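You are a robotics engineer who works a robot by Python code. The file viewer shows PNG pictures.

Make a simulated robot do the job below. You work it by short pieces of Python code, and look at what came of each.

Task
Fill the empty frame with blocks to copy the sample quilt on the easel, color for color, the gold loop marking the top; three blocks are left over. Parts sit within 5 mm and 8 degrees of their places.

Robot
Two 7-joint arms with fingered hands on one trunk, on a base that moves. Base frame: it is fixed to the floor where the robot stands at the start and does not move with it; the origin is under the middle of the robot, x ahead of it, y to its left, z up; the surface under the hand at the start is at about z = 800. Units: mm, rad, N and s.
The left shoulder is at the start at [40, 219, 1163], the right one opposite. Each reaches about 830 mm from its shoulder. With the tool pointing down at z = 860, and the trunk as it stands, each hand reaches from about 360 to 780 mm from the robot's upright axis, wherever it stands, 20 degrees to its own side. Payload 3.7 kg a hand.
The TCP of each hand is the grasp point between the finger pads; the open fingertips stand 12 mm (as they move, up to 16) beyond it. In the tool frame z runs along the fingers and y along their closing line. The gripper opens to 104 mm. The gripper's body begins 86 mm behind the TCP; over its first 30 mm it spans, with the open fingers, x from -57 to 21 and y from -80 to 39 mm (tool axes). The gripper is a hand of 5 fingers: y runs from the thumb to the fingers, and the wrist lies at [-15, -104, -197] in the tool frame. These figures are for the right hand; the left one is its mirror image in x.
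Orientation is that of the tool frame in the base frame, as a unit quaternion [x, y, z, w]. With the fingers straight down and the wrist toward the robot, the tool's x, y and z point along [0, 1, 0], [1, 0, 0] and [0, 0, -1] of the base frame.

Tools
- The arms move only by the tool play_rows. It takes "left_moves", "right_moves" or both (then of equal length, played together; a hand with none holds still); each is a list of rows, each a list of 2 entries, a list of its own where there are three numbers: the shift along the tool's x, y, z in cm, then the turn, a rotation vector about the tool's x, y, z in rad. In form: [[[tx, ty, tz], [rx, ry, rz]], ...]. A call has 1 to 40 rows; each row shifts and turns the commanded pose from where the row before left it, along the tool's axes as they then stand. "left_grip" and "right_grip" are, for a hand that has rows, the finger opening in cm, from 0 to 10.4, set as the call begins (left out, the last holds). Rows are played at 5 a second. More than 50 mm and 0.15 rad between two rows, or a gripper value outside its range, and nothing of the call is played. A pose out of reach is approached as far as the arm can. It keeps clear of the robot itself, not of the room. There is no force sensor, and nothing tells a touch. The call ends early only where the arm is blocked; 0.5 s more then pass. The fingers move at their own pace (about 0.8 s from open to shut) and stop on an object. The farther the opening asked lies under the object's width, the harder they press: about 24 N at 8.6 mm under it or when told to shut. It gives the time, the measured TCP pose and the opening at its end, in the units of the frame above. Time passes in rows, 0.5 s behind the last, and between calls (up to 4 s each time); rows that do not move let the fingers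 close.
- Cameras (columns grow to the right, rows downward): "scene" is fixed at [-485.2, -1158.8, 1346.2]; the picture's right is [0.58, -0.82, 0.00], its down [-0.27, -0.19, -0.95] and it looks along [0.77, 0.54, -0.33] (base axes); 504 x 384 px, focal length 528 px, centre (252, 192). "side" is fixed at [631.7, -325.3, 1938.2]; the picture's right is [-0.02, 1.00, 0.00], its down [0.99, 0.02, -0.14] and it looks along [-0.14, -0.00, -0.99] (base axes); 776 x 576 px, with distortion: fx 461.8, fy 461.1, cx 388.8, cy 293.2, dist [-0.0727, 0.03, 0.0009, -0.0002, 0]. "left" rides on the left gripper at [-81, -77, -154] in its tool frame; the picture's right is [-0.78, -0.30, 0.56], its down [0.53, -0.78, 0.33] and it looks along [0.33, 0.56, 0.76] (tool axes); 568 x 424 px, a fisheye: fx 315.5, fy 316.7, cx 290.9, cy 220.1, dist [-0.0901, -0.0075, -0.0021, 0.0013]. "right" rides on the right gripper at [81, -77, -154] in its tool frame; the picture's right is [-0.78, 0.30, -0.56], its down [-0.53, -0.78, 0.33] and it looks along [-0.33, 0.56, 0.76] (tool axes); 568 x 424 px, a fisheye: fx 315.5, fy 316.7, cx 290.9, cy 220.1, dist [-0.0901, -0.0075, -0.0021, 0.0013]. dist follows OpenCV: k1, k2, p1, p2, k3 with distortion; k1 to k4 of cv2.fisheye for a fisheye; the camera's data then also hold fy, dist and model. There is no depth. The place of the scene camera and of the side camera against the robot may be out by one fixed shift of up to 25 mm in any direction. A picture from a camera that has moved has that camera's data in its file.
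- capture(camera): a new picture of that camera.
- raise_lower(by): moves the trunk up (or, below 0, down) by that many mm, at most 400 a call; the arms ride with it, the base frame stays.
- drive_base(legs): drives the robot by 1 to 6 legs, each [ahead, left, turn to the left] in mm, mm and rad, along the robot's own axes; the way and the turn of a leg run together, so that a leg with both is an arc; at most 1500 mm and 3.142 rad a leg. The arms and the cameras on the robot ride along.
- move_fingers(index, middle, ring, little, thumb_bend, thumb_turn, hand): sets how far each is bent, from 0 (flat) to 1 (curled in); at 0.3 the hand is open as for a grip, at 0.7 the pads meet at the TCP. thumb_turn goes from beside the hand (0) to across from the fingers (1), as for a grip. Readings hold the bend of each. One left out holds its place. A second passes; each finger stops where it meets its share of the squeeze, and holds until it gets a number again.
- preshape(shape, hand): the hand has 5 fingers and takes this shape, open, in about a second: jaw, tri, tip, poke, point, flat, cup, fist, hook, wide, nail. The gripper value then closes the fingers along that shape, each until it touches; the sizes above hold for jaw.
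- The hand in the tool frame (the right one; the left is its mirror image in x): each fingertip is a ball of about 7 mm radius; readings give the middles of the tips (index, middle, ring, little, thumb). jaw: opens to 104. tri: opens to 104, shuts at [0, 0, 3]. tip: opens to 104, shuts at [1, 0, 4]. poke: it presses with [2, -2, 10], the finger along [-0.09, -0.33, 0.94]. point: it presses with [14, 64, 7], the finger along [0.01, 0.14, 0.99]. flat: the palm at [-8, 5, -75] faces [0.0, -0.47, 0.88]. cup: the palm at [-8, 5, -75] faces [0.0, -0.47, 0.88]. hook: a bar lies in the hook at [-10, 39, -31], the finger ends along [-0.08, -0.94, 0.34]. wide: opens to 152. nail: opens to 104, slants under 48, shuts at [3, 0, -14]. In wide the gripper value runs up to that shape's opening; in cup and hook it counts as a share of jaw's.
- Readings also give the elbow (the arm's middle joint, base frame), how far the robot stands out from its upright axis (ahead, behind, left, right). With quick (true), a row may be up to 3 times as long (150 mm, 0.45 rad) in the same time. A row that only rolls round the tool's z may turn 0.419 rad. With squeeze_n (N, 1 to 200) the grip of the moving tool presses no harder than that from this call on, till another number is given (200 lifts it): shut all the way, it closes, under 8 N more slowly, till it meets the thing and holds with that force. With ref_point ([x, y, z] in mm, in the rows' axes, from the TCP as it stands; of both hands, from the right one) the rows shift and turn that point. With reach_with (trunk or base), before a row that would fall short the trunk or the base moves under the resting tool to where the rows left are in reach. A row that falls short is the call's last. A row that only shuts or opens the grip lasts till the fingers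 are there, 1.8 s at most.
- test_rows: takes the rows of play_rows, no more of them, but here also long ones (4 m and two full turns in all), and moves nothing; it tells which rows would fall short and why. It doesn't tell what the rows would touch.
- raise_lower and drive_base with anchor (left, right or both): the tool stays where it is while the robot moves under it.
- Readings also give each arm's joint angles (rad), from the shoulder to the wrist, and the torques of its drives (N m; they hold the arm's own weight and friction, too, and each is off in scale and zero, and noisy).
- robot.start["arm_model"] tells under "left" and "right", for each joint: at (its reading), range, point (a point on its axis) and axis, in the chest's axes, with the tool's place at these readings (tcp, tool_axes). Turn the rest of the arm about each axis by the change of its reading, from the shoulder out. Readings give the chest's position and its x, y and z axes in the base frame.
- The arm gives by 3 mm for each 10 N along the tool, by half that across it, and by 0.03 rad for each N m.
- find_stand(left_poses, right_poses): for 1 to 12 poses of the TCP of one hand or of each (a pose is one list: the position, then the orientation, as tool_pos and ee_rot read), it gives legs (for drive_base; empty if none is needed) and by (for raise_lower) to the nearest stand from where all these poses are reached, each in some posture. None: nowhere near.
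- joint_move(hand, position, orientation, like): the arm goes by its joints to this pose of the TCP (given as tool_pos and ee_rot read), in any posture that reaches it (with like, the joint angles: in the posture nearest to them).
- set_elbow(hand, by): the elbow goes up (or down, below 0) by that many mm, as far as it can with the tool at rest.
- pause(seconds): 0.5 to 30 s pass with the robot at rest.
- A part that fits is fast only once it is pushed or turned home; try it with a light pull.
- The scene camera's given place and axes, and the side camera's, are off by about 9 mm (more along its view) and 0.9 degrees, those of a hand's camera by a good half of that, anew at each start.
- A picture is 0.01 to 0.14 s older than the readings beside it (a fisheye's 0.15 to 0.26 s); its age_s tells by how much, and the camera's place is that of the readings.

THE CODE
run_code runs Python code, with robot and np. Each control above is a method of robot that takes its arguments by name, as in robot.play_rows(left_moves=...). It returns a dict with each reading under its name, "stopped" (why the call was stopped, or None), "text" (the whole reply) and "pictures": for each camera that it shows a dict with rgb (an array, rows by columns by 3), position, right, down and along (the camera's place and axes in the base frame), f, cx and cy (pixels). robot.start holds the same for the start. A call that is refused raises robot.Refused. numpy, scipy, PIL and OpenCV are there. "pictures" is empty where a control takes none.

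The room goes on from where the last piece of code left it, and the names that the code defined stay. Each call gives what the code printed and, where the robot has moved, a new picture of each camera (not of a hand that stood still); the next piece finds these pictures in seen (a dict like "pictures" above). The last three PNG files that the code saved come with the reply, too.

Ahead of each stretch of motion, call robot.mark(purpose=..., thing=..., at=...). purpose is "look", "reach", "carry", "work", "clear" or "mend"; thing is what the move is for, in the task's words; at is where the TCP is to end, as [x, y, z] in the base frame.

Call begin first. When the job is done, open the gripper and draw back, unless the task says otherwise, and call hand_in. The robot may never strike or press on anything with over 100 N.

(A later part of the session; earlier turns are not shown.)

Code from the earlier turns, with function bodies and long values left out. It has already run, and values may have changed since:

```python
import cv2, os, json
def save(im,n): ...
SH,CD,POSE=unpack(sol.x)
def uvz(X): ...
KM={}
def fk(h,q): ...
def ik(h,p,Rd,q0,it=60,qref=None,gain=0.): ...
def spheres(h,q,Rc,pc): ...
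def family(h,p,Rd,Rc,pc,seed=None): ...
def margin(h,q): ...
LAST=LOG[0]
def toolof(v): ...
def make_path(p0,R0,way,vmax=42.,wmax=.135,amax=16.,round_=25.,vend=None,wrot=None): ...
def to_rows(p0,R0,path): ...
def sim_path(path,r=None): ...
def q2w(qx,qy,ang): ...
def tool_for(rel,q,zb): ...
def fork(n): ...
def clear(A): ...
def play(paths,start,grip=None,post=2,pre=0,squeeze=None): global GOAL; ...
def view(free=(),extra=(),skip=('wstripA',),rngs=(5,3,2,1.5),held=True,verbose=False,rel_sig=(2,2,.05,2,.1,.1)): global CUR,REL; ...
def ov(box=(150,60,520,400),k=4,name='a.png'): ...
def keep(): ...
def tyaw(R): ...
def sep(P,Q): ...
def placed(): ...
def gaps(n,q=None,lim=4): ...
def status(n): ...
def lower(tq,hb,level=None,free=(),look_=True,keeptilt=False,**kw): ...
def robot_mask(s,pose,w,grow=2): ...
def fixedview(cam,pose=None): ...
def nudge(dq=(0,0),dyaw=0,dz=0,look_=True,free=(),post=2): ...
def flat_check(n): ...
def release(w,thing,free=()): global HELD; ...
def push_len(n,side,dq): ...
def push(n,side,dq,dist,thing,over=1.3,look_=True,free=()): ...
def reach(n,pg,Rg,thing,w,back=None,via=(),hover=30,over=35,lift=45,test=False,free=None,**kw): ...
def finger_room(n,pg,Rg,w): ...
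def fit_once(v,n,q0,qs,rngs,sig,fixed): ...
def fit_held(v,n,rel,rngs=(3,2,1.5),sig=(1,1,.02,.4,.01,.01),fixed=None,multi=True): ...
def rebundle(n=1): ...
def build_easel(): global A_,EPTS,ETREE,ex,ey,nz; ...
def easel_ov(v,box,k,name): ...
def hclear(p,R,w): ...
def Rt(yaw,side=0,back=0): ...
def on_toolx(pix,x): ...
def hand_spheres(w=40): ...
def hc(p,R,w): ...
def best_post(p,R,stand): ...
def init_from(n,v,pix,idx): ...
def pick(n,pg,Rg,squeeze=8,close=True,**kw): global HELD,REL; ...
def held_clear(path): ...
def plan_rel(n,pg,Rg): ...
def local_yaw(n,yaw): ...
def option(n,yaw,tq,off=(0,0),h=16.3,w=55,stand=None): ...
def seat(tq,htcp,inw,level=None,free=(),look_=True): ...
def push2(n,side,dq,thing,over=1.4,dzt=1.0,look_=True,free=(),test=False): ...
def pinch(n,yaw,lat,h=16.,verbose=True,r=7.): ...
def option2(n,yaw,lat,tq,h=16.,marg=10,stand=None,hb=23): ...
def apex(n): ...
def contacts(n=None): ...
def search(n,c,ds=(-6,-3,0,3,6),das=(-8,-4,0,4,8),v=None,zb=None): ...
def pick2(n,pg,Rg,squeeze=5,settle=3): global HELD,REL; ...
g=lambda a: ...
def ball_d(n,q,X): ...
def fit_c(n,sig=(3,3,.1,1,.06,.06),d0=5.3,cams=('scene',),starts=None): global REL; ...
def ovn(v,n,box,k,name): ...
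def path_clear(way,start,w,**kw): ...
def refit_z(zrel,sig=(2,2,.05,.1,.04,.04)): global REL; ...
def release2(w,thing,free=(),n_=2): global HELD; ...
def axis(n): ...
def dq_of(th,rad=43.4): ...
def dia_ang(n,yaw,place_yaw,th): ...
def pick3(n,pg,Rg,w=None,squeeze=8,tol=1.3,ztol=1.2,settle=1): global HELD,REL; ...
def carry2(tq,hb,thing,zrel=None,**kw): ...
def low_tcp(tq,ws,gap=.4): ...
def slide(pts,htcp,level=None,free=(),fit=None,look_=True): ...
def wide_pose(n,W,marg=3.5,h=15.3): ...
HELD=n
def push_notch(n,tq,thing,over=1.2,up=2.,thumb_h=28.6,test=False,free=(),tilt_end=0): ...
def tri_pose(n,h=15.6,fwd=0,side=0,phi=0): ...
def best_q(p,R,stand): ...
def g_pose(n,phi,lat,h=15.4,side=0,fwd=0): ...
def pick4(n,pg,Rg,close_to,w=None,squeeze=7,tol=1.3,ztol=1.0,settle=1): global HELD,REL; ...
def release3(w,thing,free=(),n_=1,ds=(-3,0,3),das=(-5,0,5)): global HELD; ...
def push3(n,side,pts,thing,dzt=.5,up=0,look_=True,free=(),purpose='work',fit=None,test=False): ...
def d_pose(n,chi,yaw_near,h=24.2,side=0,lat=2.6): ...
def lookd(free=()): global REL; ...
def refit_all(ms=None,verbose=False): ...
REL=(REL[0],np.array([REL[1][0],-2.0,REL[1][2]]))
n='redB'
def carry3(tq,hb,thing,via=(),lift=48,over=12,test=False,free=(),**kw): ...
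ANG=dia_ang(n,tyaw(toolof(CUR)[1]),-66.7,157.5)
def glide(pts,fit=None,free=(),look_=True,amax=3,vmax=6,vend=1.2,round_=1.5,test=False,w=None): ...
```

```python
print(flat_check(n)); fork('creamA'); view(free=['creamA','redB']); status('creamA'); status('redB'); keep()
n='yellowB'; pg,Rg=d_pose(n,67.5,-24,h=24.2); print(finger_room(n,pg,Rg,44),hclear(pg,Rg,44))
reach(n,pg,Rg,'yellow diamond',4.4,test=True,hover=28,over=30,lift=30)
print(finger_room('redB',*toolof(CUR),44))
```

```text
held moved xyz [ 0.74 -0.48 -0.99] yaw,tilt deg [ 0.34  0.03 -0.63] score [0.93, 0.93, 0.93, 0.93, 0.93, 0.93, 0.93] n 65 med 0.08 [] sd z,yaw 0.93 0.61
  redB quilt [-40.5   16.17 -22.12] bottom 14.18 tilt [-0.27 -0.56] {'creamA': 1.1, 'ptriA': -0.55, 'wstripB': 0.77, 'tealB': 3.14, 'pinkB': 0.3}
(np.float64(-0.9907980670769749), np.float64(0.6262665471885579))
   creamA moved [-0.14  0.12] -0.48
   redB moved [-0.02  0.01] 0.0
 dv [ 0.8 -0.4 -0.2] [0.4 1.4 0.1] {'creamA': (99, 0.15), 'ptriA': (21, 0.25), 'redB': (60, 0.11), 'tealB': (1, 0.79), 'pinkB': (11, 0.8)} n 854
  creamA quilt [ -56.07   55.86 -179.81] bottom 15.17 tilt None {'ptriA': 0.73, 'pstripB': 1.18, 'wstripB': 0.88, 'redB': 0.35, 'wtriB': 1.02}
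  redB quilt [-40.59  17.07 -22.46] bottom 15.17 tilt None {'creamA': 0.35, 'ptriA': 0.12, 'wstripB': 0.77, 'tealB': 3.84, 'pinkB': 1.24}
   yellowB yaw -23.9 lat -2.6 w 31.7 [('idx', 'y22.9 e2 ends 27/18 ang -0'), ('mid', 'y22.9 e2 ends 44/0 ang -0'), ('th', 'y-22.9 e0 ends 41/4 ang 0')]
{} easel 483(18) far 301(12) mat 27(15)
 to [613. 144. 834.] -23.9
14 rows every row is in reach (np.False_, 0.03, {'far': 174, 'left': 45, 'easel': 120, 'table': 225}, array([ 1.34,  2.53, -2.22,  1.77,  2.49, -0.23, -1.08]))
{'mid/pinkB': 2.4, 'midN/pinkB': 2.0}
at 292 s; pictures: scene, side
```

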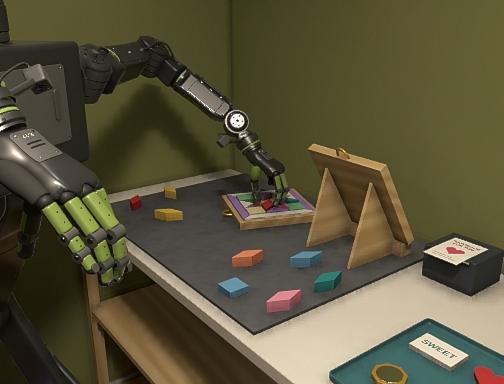

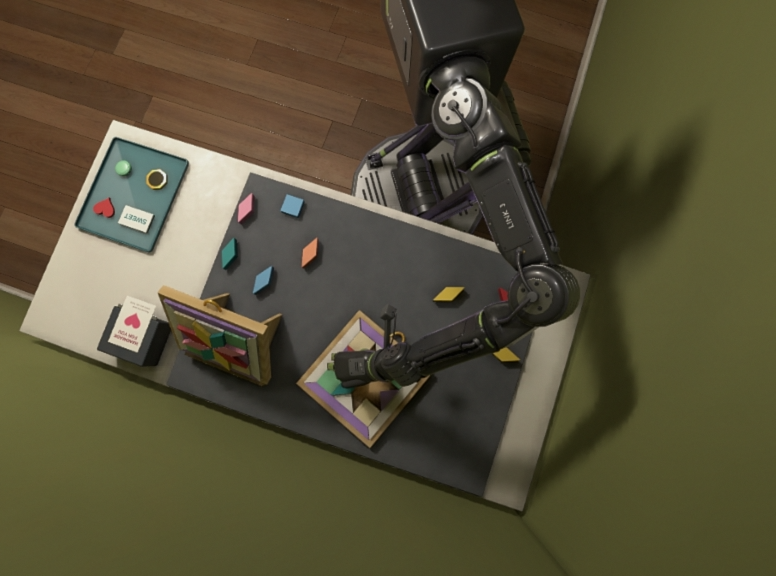

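```python
Rc=np.array(LAST['chest axes']).T; pc=np.array(LAST['chest position']); qn=np.array(LAST['left_joint angles'])
def sweep(p,R,seed):
    F=family('left',p,R,Rc,pc,seed=seed); out=[]
    for q in F:
        A=spheres('left',q,Rc,pc); c=clear(A); out.append((int(A[3,2]),round(float(margin('left',q)),2),int(c['left']),int(c['table'])))
    return sorted(out)
print('now',sweep(*toolof(CUR),qn))
for m,chi,yn in [('yellowB',67.5,-24),('redA',-67.5,-13),('redA',67.5,-58),('yellowA',-67.5,-116)]:
    a,b=d_pose(m,chi,yn)
    for dz in (0,50):
        print(m,yn,dz,sweep(a+[0,0,dz],b,np.array([1.34,2.3,-2.22,1.77,2.49,-.23,-1.08])))
        print('     ',sweep(a+[0,0,dz],b,None))
```

```text
now [(1165, 0.07, 139, 202), (1180, 0.14, 142, 205), (1191, 0.22, 145, 208), (1201, 0.32, 148, 211), (1209, 0.42, 152, 213), (1215, 0.52, 154, 214), (1221, 0.63, 157, 216), (1226, 0.74, 160, 217), (1230, 0.73, 163, 218), (1235, 0.68, 165, 219), (1239, 0.63, 168, 220), (1243, 0.58, 171, 221), (1247, 0.51, 174, 222), (1251, 0.44, 177, 223), (1256, 0.36, 181, 224), (1260, 0.28, 184, 225), (1264, 0.18, 188, 226), (1268, 0.07, 192, 228)]
   yellowB yaw -23.9 lat -2.6 w 31.7 [('idx', 'y22.9 e2 ends 27/18 ang -0'), ('mid', 'y22.9 e2 ends 44/0 ang -0'), ('th', 'y-22.9 e0 ends 41/4 ang 0')]
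yellowB -24 0 [(1237, 0.04, 43, 199), (1243, 0.06, 43, 201), (1248, 0.08, 44, 202), (1253, 0.09, 45, 203), (1255, 0.03, 46, 204)]
      [(924, 0.23, 61, 23), (925, 0.17, 61, 24), (926, 0.29, 61, 27), (929, 0.12, 61, 28), (932, 0.37, 61, 38), (936, 0.09, 61, 35), (941, 0.45, 61, 53), (945, 0.06, 61, 44), (953, 0.53, 61, 72), (956, 0.04, 61, 55), (968, 0.55, 61, 93), (970, 0.03, 61, 69), (985, 0.04, 61, 84), (986, 0.45, 61, 110), (1003, 0.05, 61, 102), (1006, 0.35, 61, 126), (1022, 0.07, 61, 121), (1029, 0.25, 61, 143), (1042, 0.1, 61, 141), (1053, 0.15, 61, 153), (1064, 0.14, 61, 156), (1079, 0.05, 61, 160), (1088, 0.18, 61, 162), (1111, 0.17, 61, 168), (1135, 0.18, 61, 174), (1157, 0.2, 61, 179), (1178, 0.24, 61, 184), (1196, 0.29, 61, 189), (1212, 0.35, 61, 193), (1225, 0.4, 61, 196)]
yellowB -24 50 []
      [(933, 0.09, 61, 32), (934, 0.03, 61, 33), (934, 0.15, 61, 33), (939, 0.23, 61, 39), (947, 0.31, 61, 53), (958, 0.4, 61, 71), (974, 0.49, 61, 92), (992, 0.44, 61, 115), (1013, 0.33, 61, 140), (1037, 0.23, 61, 162), (1063, 0.12, 61, 182), (1087, 0.03, 62, 197)]
   redA yaw -13.7 lat 2.6 w 31.7 [('idx', 'y22.9 e3 ends 0/44 ang 0'), ('mid', 'y22.9 e3 ends 18/27 ang 0'), ('th', 'y-22.9 e1 ends 4/41 ang -0')]
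redA -13 0 []
      [(905, 0.07, 95, 13), (906, 0.13, 95, 29), (909, 0.21, 95, 50), (915, 0.29, 95, 75), (924, 0.25, 95, 95), (935, 0.22, 95, 108), (950, 0.19, 95, 119), (967, 0.18, 95, 130), (986, 0.17, 95, 138), (1006, 0.18, 95, 143), (1029, 0.19, 95, 149), (1053, 0.13, 95, 155), (1078, 0.03, 95, 162)]
redA -13 50 []
      [(914, 0.1, 95, 54), (921, 0.19, 95, 79), (932, 0.28, 95, 106), (946, 0.26, 95, 129), (963, 0.24, 95, 149), (983, 0.22, 95, 161), (1005, 0.21, 95, 174), (1029, 0.2, 95, 186), (1054, 0.13, 95, 193), (1081, 0.03, 95, 200)]
   redA yaw -58.7 lat -2.6 w 31.7 [('idx', 'y22.9 e2 ends 27/18 ang 0'), ('mid', 'y22.9 e2 ends 44/0 ang 0'), ('th', 'y-22.9 e0 ends 41/4 ang -0')]
redA -58 0 []
      [(941, 0.05, 41, 87), (954, 0.14, 41, 102), (970, 0.24, 41, 115), (988, 0.34, 41, 125), (1009, 0.31, 41, 136), (1031, 0.22, 41, 148), (1055, 0.12, 41, 154), (1079, 0.03, 41, 160)]
redA -58 50 []
      [(969, 0.09, 41, 121), (987, 0.19, 41, 141), (1008, 0.3, 41, 160), (1031, 0.23, 41, 172), (1055, 0.13, 41, 185), (1082, 0.03, 41, 198)]
   yellowA yaw -116.5 lat 2.6 w 31.7 [('idx', 'y22.9 e3 ends 0/44 ang 0'), ('mid', 'y22.9 e3 ends 18/27 ang 0'), ('th', 'y-22.9 e1 ends 4/41 ang -0')]
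yellowA -116 0 [(1116, 0.04, 62, 169), (1142, 0.11, 56, 175), (1167, 0.17, 53, 182), (1191, 0.23, 54, 188), (1212, 0.28, 57, 193), (1231, 0.33, 62, 198), (1247, 0.35, 70, 202), (1260, 0.38, 78, 205), (1272, 0.33, 86, 208), (1282, 0.22, 96, 210), (1290, 0.11, 105, 212), (1296, 0.03, 113, 214)]
      [(971, 0.03, 164, 81), (986, 0.11, 146, 95), (1008, 0.22, 124, 116), (1032, 0.28, 104, 138), (1058, 0.18, 87, 154), (1085, 0.08, 73, 161)]
yellowA -116 50 [(1137, 0.04, 55, 212), (1165, 0.09, 49, 219), (1193, 0.14, 48, 226), (1218, 0.18, 49, 232), (1242, 0.22, 53, 238), (1262, 0.26, 59, 243), (1281, 0.3, 67, 248), (1297, 0.33, 76, 252), (1310, 0.3, 86, 255), (1322, 0.2, 97, 258), (1332, 0.09, 107, 260)]
      [(998, 0.04, 133, 104), (1023, 0.16, 112, 127), (1049, 0.23, 93, 153), (1077, 0.12, 77, 179), (1100, 0.03, 66, 201)]
at 292 s; pictures: none, as the robot has not moved
```

```python
def sweepq(p,R,seed):
    F=family('left',p,R,Rc,pc,seed=seed); out=[]
    for q in F:
        A=spheres('left',q,Rc,pc); c=clear(A); out.append((int(A[3,2]),q.round(2).tolist(),round(float(margin('left',q)),2),int(c['left']),int(c['table'])))
    for o in sorted(out)[::2]: print('   ',o)
print('now'); sweepq(*toolof(CUR),qn); print('now, default'); sweepq(*toolof(CUR),None)
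a,b=d_pose('yellowB',67.5,-24); print('yB'); sweepq(a+[0,0,30],b,None)
a,b=d_pose('redA',-67.5,-13); print('rA'); sweepq(a+[0,0,30],b,None)
print(KM['left']['ax'].round(2),KM['left']['pt'].round(),KM['left']['at'])
```

```text
now
    (1165, [2.14, 1.86, -2.5, 1.62, 1.71, -0.6, -0.51], 0.07, 139, 202)
    (1191, [1.88, 1.79, -2.34, 1.62, 1.84, -0.5, -0.55], 0.22, 145, 208)
    (1209, [1.61, 1.75, -2.15, 1.62, 1.94, -0.43, -0.6], 0.42, 152, 213)
    (1221, [1.35, 1.72, -1.94, 1.62, 2.04, -0.38, -0.65], 0.63, 157, 216)
    (1230, [1.08, 1.71, -1.72, 1.62, 2.13, -0.35, -0.71], 0.73, 163, 218)
    (1239, [0.83, 1.71, -1.5, 1.62, 2.23, -0.32, -0.78], 0.63, 168, 220)
    (1247, [0.58, 1.72, -1.29, 1.62, 2.35, -0.29, -0.87], 0.51, 174, 222)
    (1256, [0.34, 1.73, -1.1, 1.62, 2.5, -0.26, -0.99], 0.36, 181, 224)
    (1264, [0.14, 1.75, -0.94, 1.62, 2.69, -0.23, -1.14], 0.18, 188, 226)
now, default
    (941, [0.24, 0.36, 1.02, 1.62, 0.6, -1.77, -1.02], 0.24, 341, 40)
    (943, [0.32, 0.31, 1.08, 1.62, 0.49, -1.81, -1.11], 0.19, 341, 42)
    (949, [0.4, 0.27, 1.15, 1.62, 0.39, -1.85, -1.19], 0.15, 341, 48)
    (956, [0.48, 0.24, 1.21, 1.62, 0.28, -1.88, -1.28], 0.12, 341, 55)
    (967, [0.56, 0.22, 1.28, 1.62, 0.18, -1.91, -1.38], 0.1, 341, 66)
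    (979, [0.65, 0.2, 1.35, 1.62, 0.07, -1.92, -1.47], 0.09, 341, 78)
    (997, [-0.25, 0.73, 0.68, 1.62, 1.13, -1.3, -0.64], 0.71, 202, 96)
    (1017, [-0.33, 0.81, 0.64, 1.62, 1.21, -1.2, -0.59], 0.8, 182, 116)
    (1040, [-0.42, 0.89, 0.61, 1.62, 1.29, -1.1, -0.56], 0.73, 166, 139)
    (1064, [-0.51, 0.97, 0.58, 1.62, 1.37, -1.0, -0.53], 0.64, 153, 163)
    (1089, [-0.61, 1.05, 0.56, 1.62, 1.44, -0.9, -0.51], 0.55, 144, 183)
    (1113, [-0.71, 1.13, 0.56, 1.62, 1.52, -0.8, -0.5], 0.44, 139, 189)
    (1136, [-0.82, 1.19, 0.58, 1.62, 1.6, -0.72, -0.5], 0.33, 137, 194)
    (1156, [-0.94, 1.26, 0.62, 1.62, 1.67, -0.64, -0.5], 0.21, 138, 200)
    (1173, [-1.07, 1.3, 0.68, 1.62, 1.74, -0.57, -0.52], 0.08, 141, 204)
    (1192, [1.5, 0.32, 2.06, 1.62, -0.94, -1.51, -2.29], 0.5, 341, 208)
    (1240, [1.68, 0.42, 2.2, 1.62, -1.1, -1.33, -2.4], 0.37, 341, 220)
    (1280, [1.85, 0.54, 2.32, 1.62, -1.26, -1.14, -2.49], 0.24, 341, 230)
    (1309, [2.01, 0.69, 2.43, 1.62, -1.42, -0.93, -2.54], 0.14, 341, 238)
   yellowB yaw -23.9 lat -2.6 w 31.7 [('idx', 'y22.9 e2 ends 27/18 ang -0'), ('mid', 'y22.9 e2 ends 44/0 ang -0'), ('th', 'y-22.9 e0 ends 41/4 ang 0')]
yB
    (929, [-0.15, 0.3, 1.9, 1.77, 0.7, -1.84, -1.03], 0.17, 61, 28)
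    (932, [-0.25, 0.28, 1.84, 1.77, 0.79, -1.77, -0.96], 0.24, 61, 32)
    (938, [-0.34, 0.25, 1.78, 1.77, 0.88, -1.69, -0.89], 0.31, 61, 43)
    (961, [-0.54, 0.22, 1.65, 1.77, 1.04, -1.52, -0.77], 0.49, 61, 79)
    (997, [-0.75, 0.22, 1.52, 1.77, 1.19, -1.32, -0.67], 0.4, 61, 124)
    (1044, [-0.96, 0.25, 1.38, 1.77, 1.33, -1.12, -0.6], 0.2, 61, 162)
   redA yaw -13.7 lat 2.6 w 31.7 [('idx', 'y22.9 e3 ends 0/44 ang 0'), ('mid', 'y22.9 e3 ends 18/27 ang 0'), ('th', 'y-22.9 e1 ends 4/41 ang -0')]
rA
    (909, [-0.13, -0.0, 2.14, 2.12, 0.81, -1.91, -1.0], 0.09, 95, 38)
    (922, [-0.31, -0.1, 2.0, 2.12, 0.95, -1.75, -0.86], 0.26, 95, 88)
    (947, [-0.5, -0.17, 1.84, 2.12, 1.06, -1.56, -0.74], 0.23, 95, 130)
    (984, [-0.71, -0.21, 1.67, 2.12, 1.16, -1.36, -0.64], 0.2, 95, 153)
    (1029, [-0.92, -0.21, 1.49, 2.12, 1.24, -1.16, -0.56], 0.19, 95, 171)
    (1080, [-1.12, -0.17, 1.32, 2.12, 1.3, -0.95, -0.48], 0.03, 95, 184)
[[ 0.   -1.    0.  ]
 [ 0.59  0.    0.81]
 [-0.8   0.15  0.58]
 [-0.3  -0.94 -0.16]
 [-0.55  0.3  -0.78]
 [-0.26 -0.95 -0.19]
 [-0.6   0.    0.8 ]] [[  38.  153.    0.]
 [  38.  221.    0.]
 [ 114.  207.  -55.]
 [ 301.  167. -169.]
 [ 369.  136. -109.]
 [ 479.   75.   46.]
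 [ 512.   75.    2.]] [ 0.937 -0.151 -0.31   1.537 -0.051 -1.86   0.326]
at 292 s; pictures: none, as the robot has not moved
```

```python
def jsim(q0,q1,N=24,verbose=True):
    out=[]
    for t in np.linspace(0,1,N+1):
        q=q0+(q1-q0)*t; p_,R_,_,_=fk('left',q); A=spheres('left',q,Rc,pc); c=clear(A); X=uvz(Rc@p_+pc)
        out.append((*X[:2].round(),round(X[2]-SH['z0']),int((A[7:,2]-A[7:,3]).min()-SH['z0']),int(A[3,2]),*[int(x) for x in c.values()]))
    out=np.array(out,float)
    if verbose: print('u v z lowest elbowz far left easel table'); print(out[::2].astype(int))
    return out
p,R=toolof(CUR); pu=p+[0,0,60]
q0,ok=ik('left',Rc.T@(pu-pc),Rc.T@R,qn); print(q0.round(2),ok)
for chi,yn in ((67.5,-24),(-67.5,20)):
    a,b=d_pose('yellowB',chi,yn); F=family('left',a+[0,0,85],b,Rc,pc); F=[q for q in F if q[1]<1.2 and q[2]>0 and q[4]>0 or chi<0]
    q1=max(F,key=lambda q:margin('left',q)); print(q1.round(2),margin('left',q1)); jsim(q0,q1)
```

```text
[ 0.96  1.81 -1.46  1.71  2.04 -0.47 -0.58] True
   yellowB yaw -23.9 lat -2.6 w 31.7 [('idx', 'y22.9 e2 ends 27/18 ang -0'), ('mid', 'y22.9 e2 ends 44/0 ang -0'), ('th', 'y-22.9 e0 ends 41/4 ang 0')]
[-0.65  0.28  1.69  1.85  1.14 -1.58 -0.63] 0.43038177393722354
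u v z lowest elbowz far left easel table
[[ 738 -182  112  115 1256  174  147  117  269]
 [ 721 -260  131  134 1239  192  175   37  276]
 [ 696 -324  148  151 1213  216  201    0  278]
 [ 672 -372  166  167 1181  228  221    5  278]
 [ 656 -402  185  183 1145  235  235   15  244]
 [ 654 -412  201  196 1107  237  242   21  206]
 [ 665 -399  209  201 1070  232  242   18  169]
 [ 687 -363  206  196 1035  225  235    4  134]
 [ 711 -302  189  180 1007  206  222   10  106]
 [ 726 -215  162  155  986  192  205   96   85]
 [ 720 -106  132  129  974  199  185  207   73]
 [ 683   18  110  112  974  238  140  335   74]
 [ 613  144  109  112  985  301   61  467  100]]
   yellowB yaw 21.1 lat 2.6 w 31.7 [('idx', 'y22.9 e3 ends 0/44 ang 0'), ('mid', 'y22.9 e3 ends 18/27 ang 0'), ('th', 'y-22.9 e1 ends 4/41 ang -0')]
[-0.73  0.19  1.51  2.11  0.65 -1.44  0.31] 0.4019686387778041
u v z lowest elbowz far left easel table
[[ 738 -182  112  115 1256  174  147  117  269]
 [ 711 -262  121  125 1237  201  177   40  270]
 [ 675 -327  130  134 1209  231  203   10  265]
 [ 642 -377  141  143 1174  251  224   20  259]
 [ 619 -409  155  154 1134  268  238   38  233]
 [ 612 -424  168  165 1094  277  244   44  193]
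 [ 622 -418  175  170 1055  278  243   34  154]
 [ 646 -388  173  167 1020  259  234   12  119]
 [ 677 -330  159  154  992  234  220    8   91]
 [ 701 -243  135  133  974  217  201   81   73]
 [ 705 -128  109  112  968  209  181  201   67]
 [ 678    8   96  101  973  237  162  309   80]
 [ 613  149  109  112  991  308  109  401  122]]
at 292 s; pictures: none, as the robot has not moved
```

```python
n='yellowA'; pg,Rg=d_pose(n,-67.5,-116); rel=plan_rel(n,pg,Rg); ANG=dia_ang(n,tyaw(Rg),-66.7,-67.5); pd,Rd=tool_for(rel,q2w(*dq_of(-67.5,43.5),ANG),SH['z0']+28)
p,R=toolof(CUR)
P1=make_path(p,R,[(p+[0,0,30],R),(pg+[0,0,55],Rg),(pg+[0,0,28],Rg)],vmax=42,round_=30,amax=12,vend=8); P2=make_path(pg+[0,0,28],Rg,[(pg,Rg)],amax=8,vend=5); P3=make_path(pg,Rg,[(pg+[0,0,48],Rg),(pd+[0,0,28],Rd),(pd,Rd)],vmax=38,round_=30,amax=10,vend=6)
full=P1+P2+P3; print(len(full),robot.test_rows(left_moves=to_rows(p,R,full)[:40])['text'].split('\nleft fingertips')[0])
print(sim_path(P1)); print(sim_path(P1+P2)); o=sim_path(full); print(o)
print('at slot'); sweepq(pd,Rd,o[3]); print('above slot'); sweepq(pd+[0,0,40],Rd,o[3])
```

```text
yellowA yaw -116.5 lat 2.6 w 31.7 [('idx', 'y22.9 e3 ends 0/44 ang 0'), ('mid', 'y22.9 e3 ends 18/27 ang 0'), ('th', 'y-22.9 e1 ends 4/41 ang -0')]
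32 every row is in reach
(np.True_, 0.3, {'far': 174, 'left': 66, 'easel': 119, 'table': 225}, array([ 1.26,  2.23, -2.09,  1.96,  2.35, -0.84, -1.97]))
(np.True_, 0.3, {'far': 174, 'left': 66, 'easel': 119, 'table': 203}, array([ 1.32,  2.17, -2.21,  1.9 ,  2.36, -0.79, -2.01]))
(np.True_, 0.3, {'far': 96, 'left': 66, 'easel': 119, 'table': 203}, array([ 1.17,  1.59, -1.79,  1.2 ,  2.55, -0.59, -1.18]))
at slot
    (1206, [1.95, 1.6, -2.53, 1.2, 2.49, -0.6, -1.15], 0.03, 188, 212)
    (1209, [1.69, 1.6, -2.29, 1.2, 2.52, -0.59, -1.16], 0.28, 189, 213)
    (1211, [1.3, 1.59, -1.92, 1.2, 2.55, -0.59, -1.18], 0.32, 191, 214)
    (1212, [1.04, 1.59, -1.67, 1.2, 2.56, -0.59, -1.19], 0.3, 191, 214)
    (1213, [0.78, 1.59, -1.41, 1.2, 2.57, -0.58, -1.19], 0.29, 192, 214)
    (1214, [0.65, 1.59, -1.29, 1.2, 2.58, -0.58, -1.2], 0.28, 192, 214)
    (1215, [0.52, 1.59, -1.16, 1.2, 2.59, -0.58, -1.2], 0.27, 193, 215)
    (1217, [0.14, 1.6, -0.79, 1.2, 2.62, -0.57, -1.22], 0.24, 194, 215)
    (1220, [-0.13, 1.61, -0.55, 1.2, 2.66, -0.57, -1.24], 0.2, 196, 216)
    (1226, [-0.39, 1.63, -0.34, 1.2, 2.75, -0.55, -1.3], 0.11, 201, 217)
above slot
    (1187, [2.18, 1.73, -2.47, 1.27, 2.08, -0.78, -0.89], 0.1, 165, 238)
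    (1201, [1.91, 1.69, -2.27, 1.27, 2.19, -0.73, -0.93], 0.29, 168, 241)
    (1211, [1.64, 1.67, -2.06, 1.27, 2.26, -0.7, -0.97], 0.51, 171, 244)
    (1218, [1.37, 1.66, -1.83, 1.27, 2.32, -0.68, -1.0], 0.54, 174, 245)
    (1224, [1.1, 1.66, -1.6, 1.27, 2.38, -0.66, -1.03], 0.48, 176, 247)
    (1230, [0.83, 1.66, -1.36, 1.27, 2.44, -0.64, -1.06], 0.43, 179, 248)
    (1236, [0.57, 1.67, -1.13, 1.27, 2.5, -0.62, -1.09], 0.36, 182, 250)
    (1244, [0.3, 1.68, -0.92, 1.27, 2.59, -0.6, -1.14], 0.27, 187, 252)
    (1254, [0.04, 1.72, -0.72, 1.27, 2.72, -0.58, -1.22], 0.15, 194, 254)
at 292 s; pictures: scene, side
```

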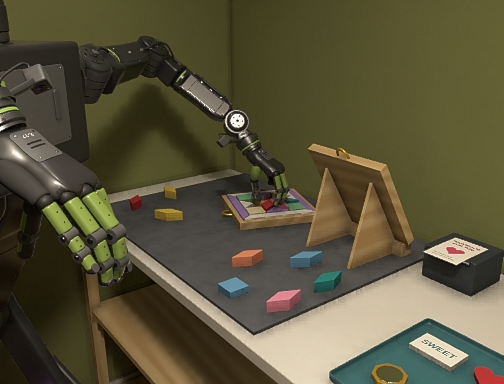

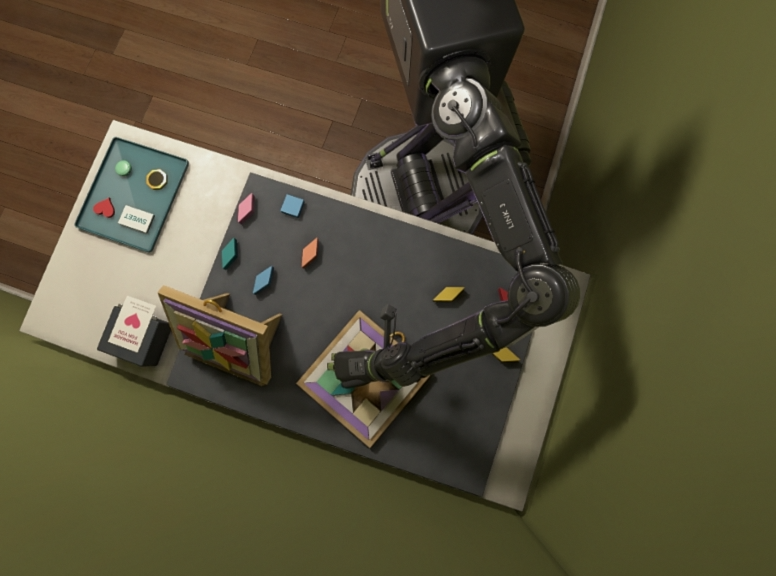

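```python
reach(n,pg,Rg,'yellow diamond',None,hover=28,over=27,lift=30); ov((220,190,400,370),6)
```

```text
to [521. -22. 834.] -116.5
t 295.3 stopped None | tcp [ 490.2 -178.2  860.9] uvz [521.1 -22.5 860.9] yaw -116.4 tilt [-0.06  0.15] w 37.8
  q [ 1.29  2.23 -2.12  1.94  2.34 -0.86 -1.97] elbow [ 408.  184. 1263.] base [  90. -202.] -56.0 chest z 1225.3 {'far': 335, 'left': 66, 'easel': 344, 'table': 226}
  tips [[-7.7, 26.0, 4.1], [8.2, 25.2, 3.8], [24.3, -7.0, -56.0], [36.1, -7.9, -62.2], [1.1, -27.2, 2.9]] [0.55, 0.56, 0.95, 0.96, 0.55, 1.0]
   yellowA moved [-0.09 -0.35] -0.15
 dv [ 0.8 -0.3 -1.7] [ 1.  -2.  -0.2] {'ptriB': (13, 0.22), 'pstripB': (33, 0.24), 'yellowA': (118, 0.11), 'creamB': (2, 0.25), 'frame': (33, 0.23)} n 296
 track err [-0.1   1.    0.41] [-2.9  5.1 -0.2] tq [1.71, 0.61, -0.34]
at 295 s; pictures: scene, left, side, a.png
```

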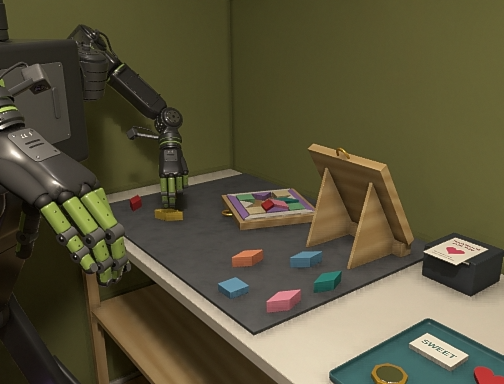

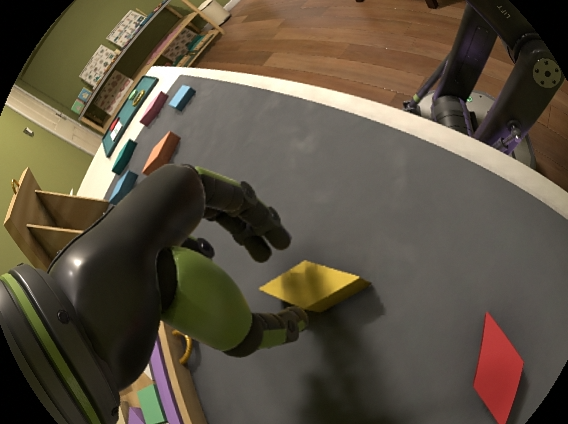

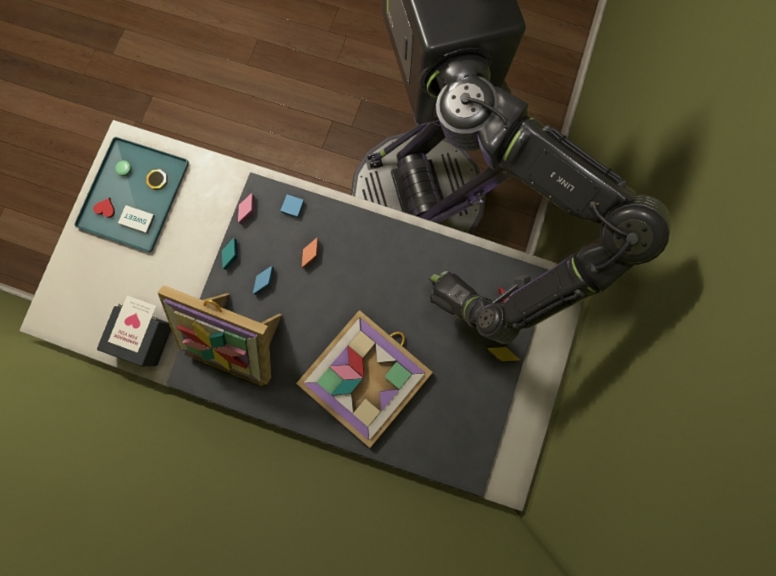

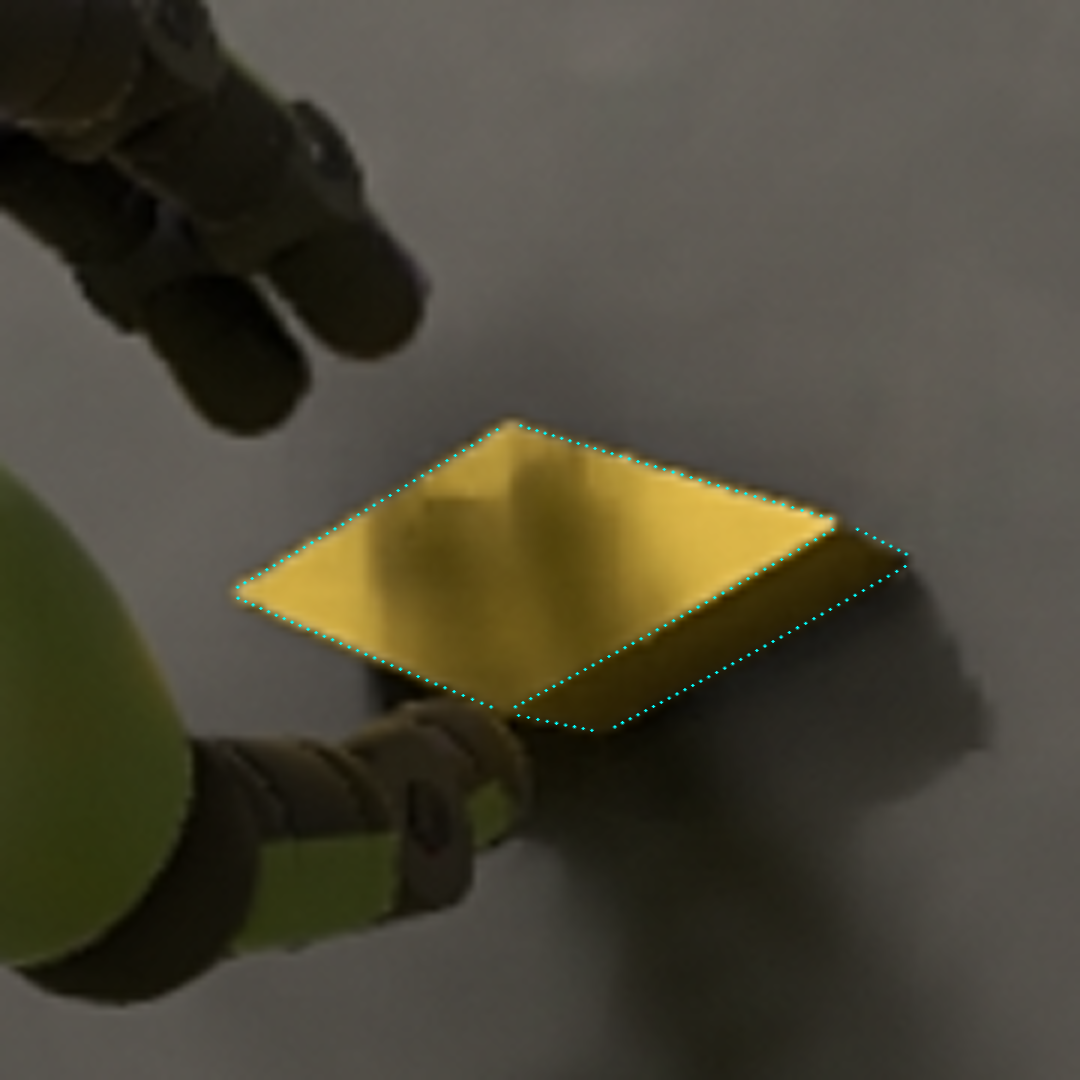

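```python
keep(); pg,Rg=d_pose(n,-67.5,-116,h=24.2,lat=2.3)
pick4(n,pg,Rg,2.0,w=4.4,squeeze=7,tol=1.1,ztol=1.2); ov((220,190,400,370),6)
```

```text
yellowA yaw -116.6 lat 2.3 w 31.7 [('idx', 'y22.9 e3 ends 0/45 ang 0'), ('mid', 'y22.9 e3 ends 18/27 ang 0'), ('th', 'y-22.9 e1 ends 4/41 ang -0')]
   yellowA moved [ 0.08 -0.28] 0.04
 dv [-0.6 -0.7 -0.3] [-0.7 -1.6  2.5] {'yellowA': (122, 0.12)} n 236
 track err [ 0.82 -1.15 -0.09] [ 1.4 -1.1  2.3] tq [1.72, 0.6, -0.39]
 off in tool axes [1.39 0.26 0.09]
 corrected
 dv [-1.2 -0.5 -0.5] [-1.6 -2.9  2.5] {} n 112
 search 0.7 [0.68, 0.7, 0.7, 0.7, 0.7]
   yellowA moved [-0.04  0.  ] -0.06
 dv [-1.  -0.2 -0.7] [-3.3 -1.8  3.3] {'yellowA': (78, 0.11)} n 190
 track err [-0.46 -0.16 -0.19] [0.5 0.7 1.5] tq [1.42, 0.51, -0.33]
 width 27.8 tips [[-8.4, 19.5, 4.2], [9.1, 20.3, 4.1], [0.7, -22.6, 2.8]] [0.6, 0.6, 0.98, 1.0, 0.58, 1.0] rel [-1.63 -0.23 24.01]
   ['idx e3 d4.0 ends 0/45 below top 3.7', 'mid e3 d4.4 ends 18/27 below top 3.6', 'th e1 d6.6 ends 5/40 below top 2.3']
at 299 s; pictures: scene, left, side, a.png
```

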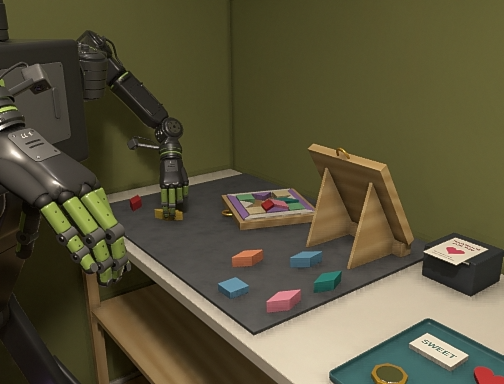

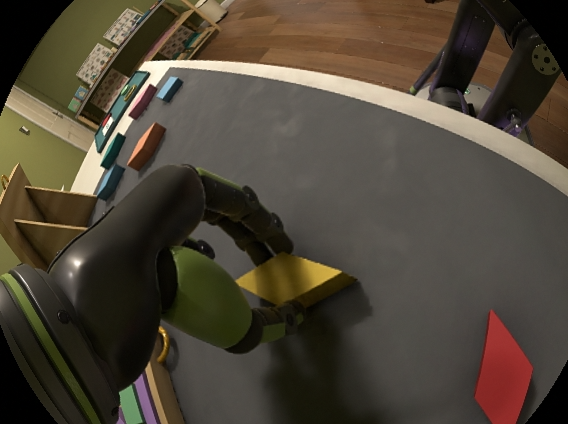

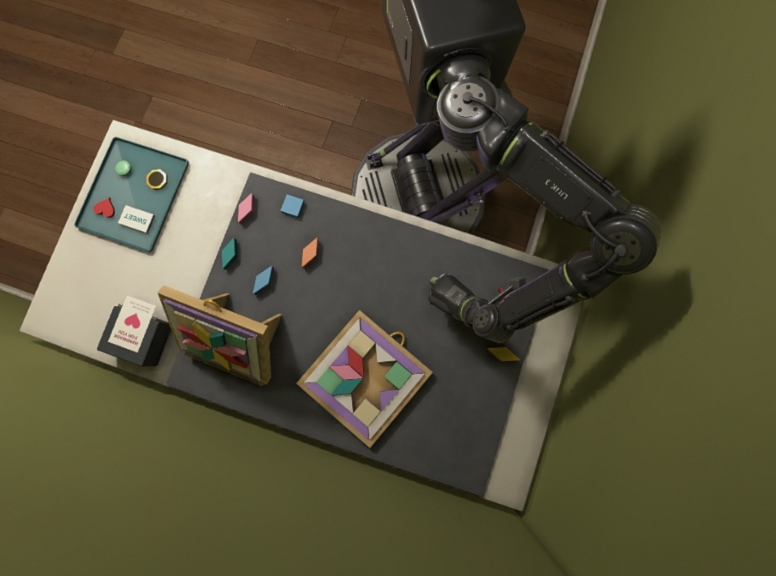

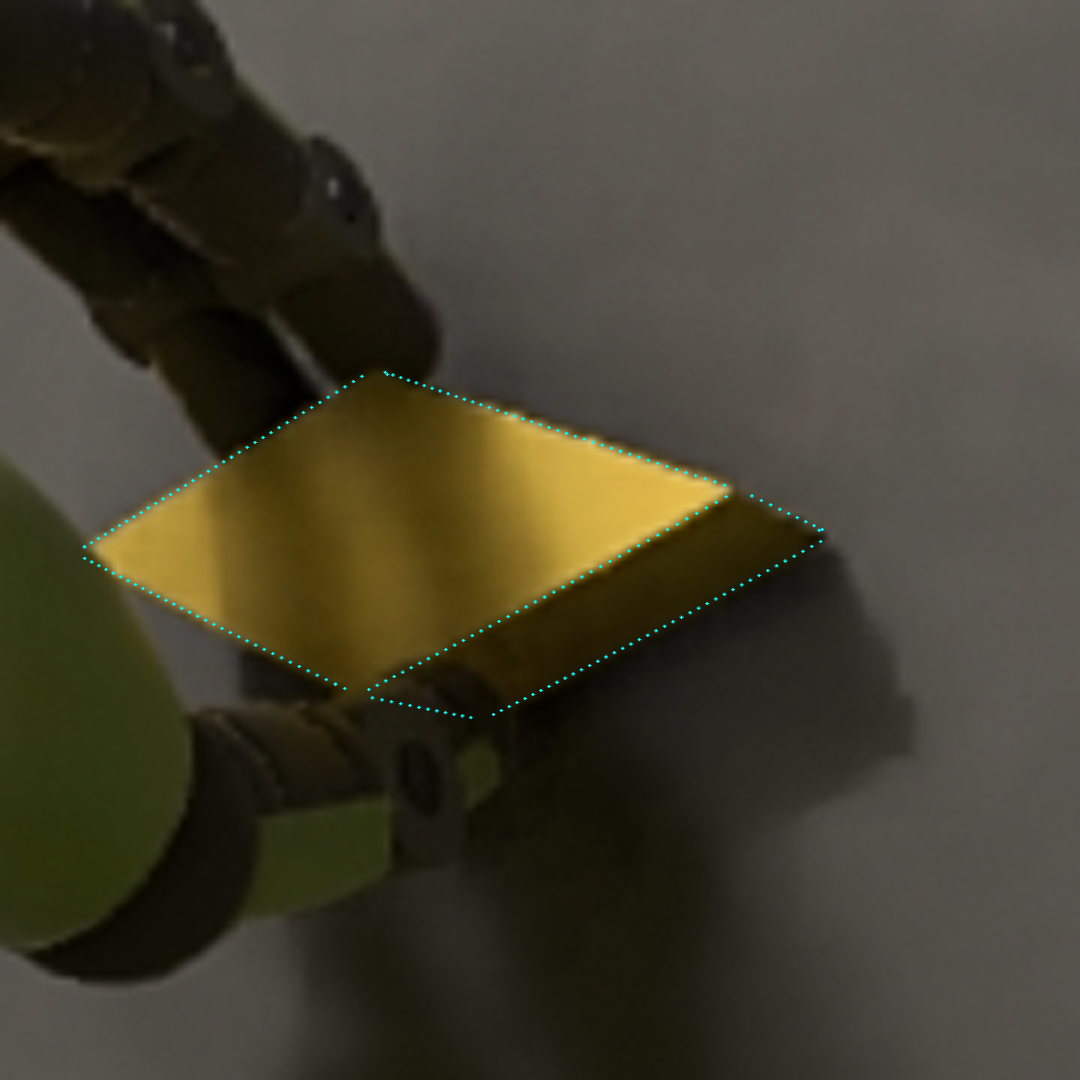

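```python
keep(); REL=(REL[0],np.array([REL[1][0],-1.0,REL[1][2]]))
ANG=dia_ang(n,tyaw(toolof(CUR)[1]),-66.7,112.5); print(ANG)
for q in [(-16.6,39.6),(-16.9,39.5),(-17,40)]: print(q,gaps(n,q2w(*q,ANG)))
carry3((-11.8,37.7,ANG),44,'yellow diamond',test=True)
carry3((-11.8,37.7,ANG),44,'yellow diamond'); ov((210,190,410,380),6)
```

```text
292.5
(-16.6, 39.6) {'creamA': 1.0, 'pstripB': 1.86, 'redB': 1.17, 'tealB': 3.76, 'pinkB': 2.08, 'wtriB': 0.64}
(-16.9, 39.5) {'creamA': 0.7, 'pstripB': 1.96, 'redB': 0.89, 'tealB': 3.64, 'pinkB': 1.81, 'wtriB': 0.92}
(-17, 40) {'creamA': 0.6, 'pstripB': 1.46, 'redB': 1.17, 'pinkB': 2.17, 'wtriB': 0.64}
 to [ 734. -145.  878.] -65.3 clear (157, 180, 11)
13 rows every row is in reach (np.True_, 0.32, {'far': 179, 'left': 66, 'easel': 156, 'table': 207}, array([ 1.  ,  1.8 , -1.67,  1.65,  2.29, -0.36, -0.88]))
 to [ 734. -145.  878.] -65.3 clear (157, 180, 11)
t 303.0 stopped None | tcp [ 656.2 -361.   878.4] uvz [ 734.4 -147.   878.4] yaw -65.73 tilt [ 0.01 -0.11] w 19.3
  q [ 1.01  1.82 -1.68  1.66  2.3  -0.37 -0.9 ] elbow [ 525.  104. 1252.] base [  90. -202.] -56.0 chest z 1223.4 {'far': 180, 'left': 142, 'easel': 159, 'table': 236}
  tips [[-8.6, 17.1, 4.0], [8.8, 17.1, 4.3], [25.5, -7.5, -56.4], [35.6, -8.6, -61.3], [-0.2, -18.7, 3.7]] [0.62, 0.62, 0.95, 0.96, 0.63, 1.0]
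 dv [ 2.   0.4 -0.4] [0.2 0.6 0.6] {'greenA': (13, 0.32), 'ptriA': (36, 0.36), 'creamB': (19, 0.35), 'tealB': (10, 0.33), 'pinkB': (27, 0.58)} n 917
 held moved xyz [ 0.44 -0.26  0.01] yaw,tilt deg [ 0.26 -0.03 -0.  ] score [0.18] n 39 med 0.16 [] sd z,yaw 0.15 0.43
 track err [-1.02 -0.53 -0.47] [ 0.9 -4.8 -6. ] tq [0.74, 0.22, 0.52]
  yellowA quilt [-12.68  37.57 -67.58] bottom 43.53 tilt [ 0.1  -0.26] {'pstripB': 3.89, 'redB': 2.46, 'pinkB': 3.37, 'wtriB': -0.71}
  tcp height 67.5
   ['idx e2 d2.1 ends 46/-1 below top 3.5', 'mid e3 d1.7 ends 17/28 below top 3.8', 'th e1 d2.2 ends 6/39 below top 3.2']
at 303 s; pictures: scene, left, side, a.png
```

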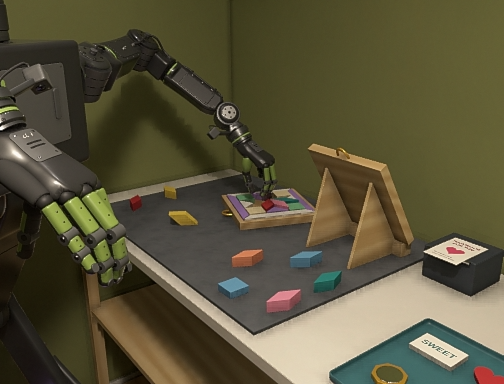

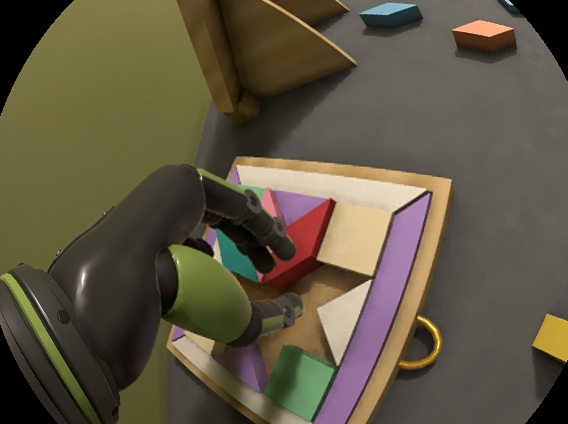

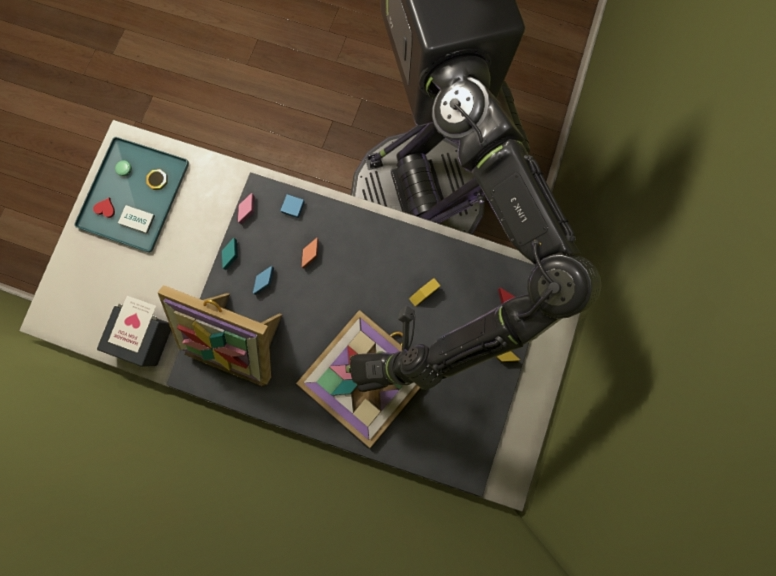

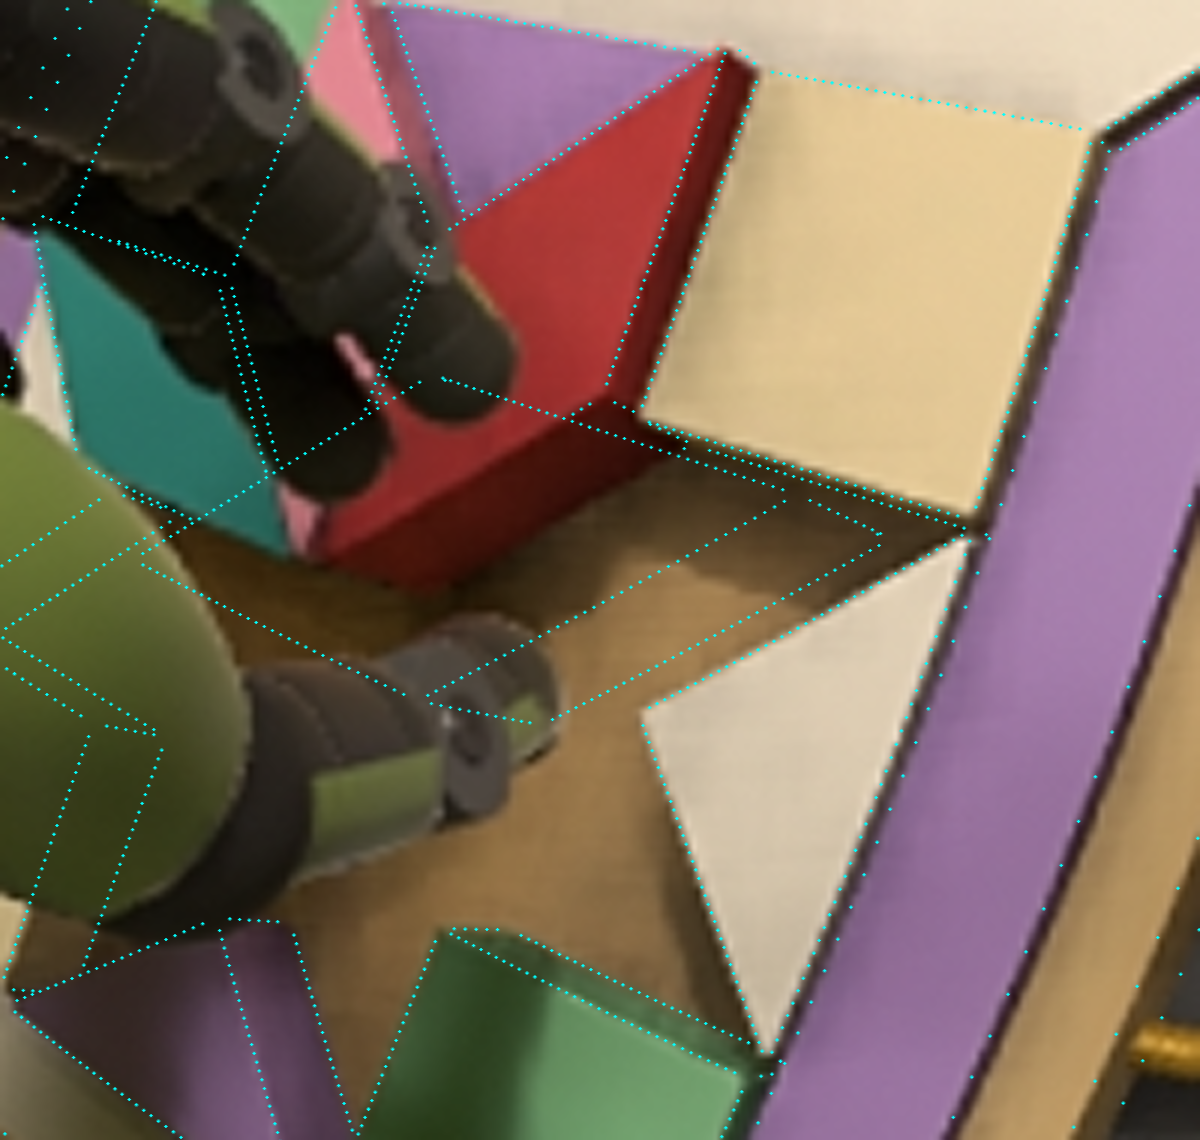

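```python
HELD=None
a=cv2.resize(seen['side']['rgb'][262:322,395:455],None,fx=10,fy=10,interpolation=cv2.INTER_CUBIC)
b=cv2.resize(seen['scene']['rgb'][187:247,153:213],None,fx=10,fy=10,interpolation=cv2.INTER_CUBIC)
c=cv2.resize(seen['left']['rgb'][308:368,508:568],None,fx=10,fy=10,interpolation=cv2.INTER_CUBIC)
save(np.hstack([a,b,c]),'a.png')
```

```text
at 303 s; pictures: a.png
```

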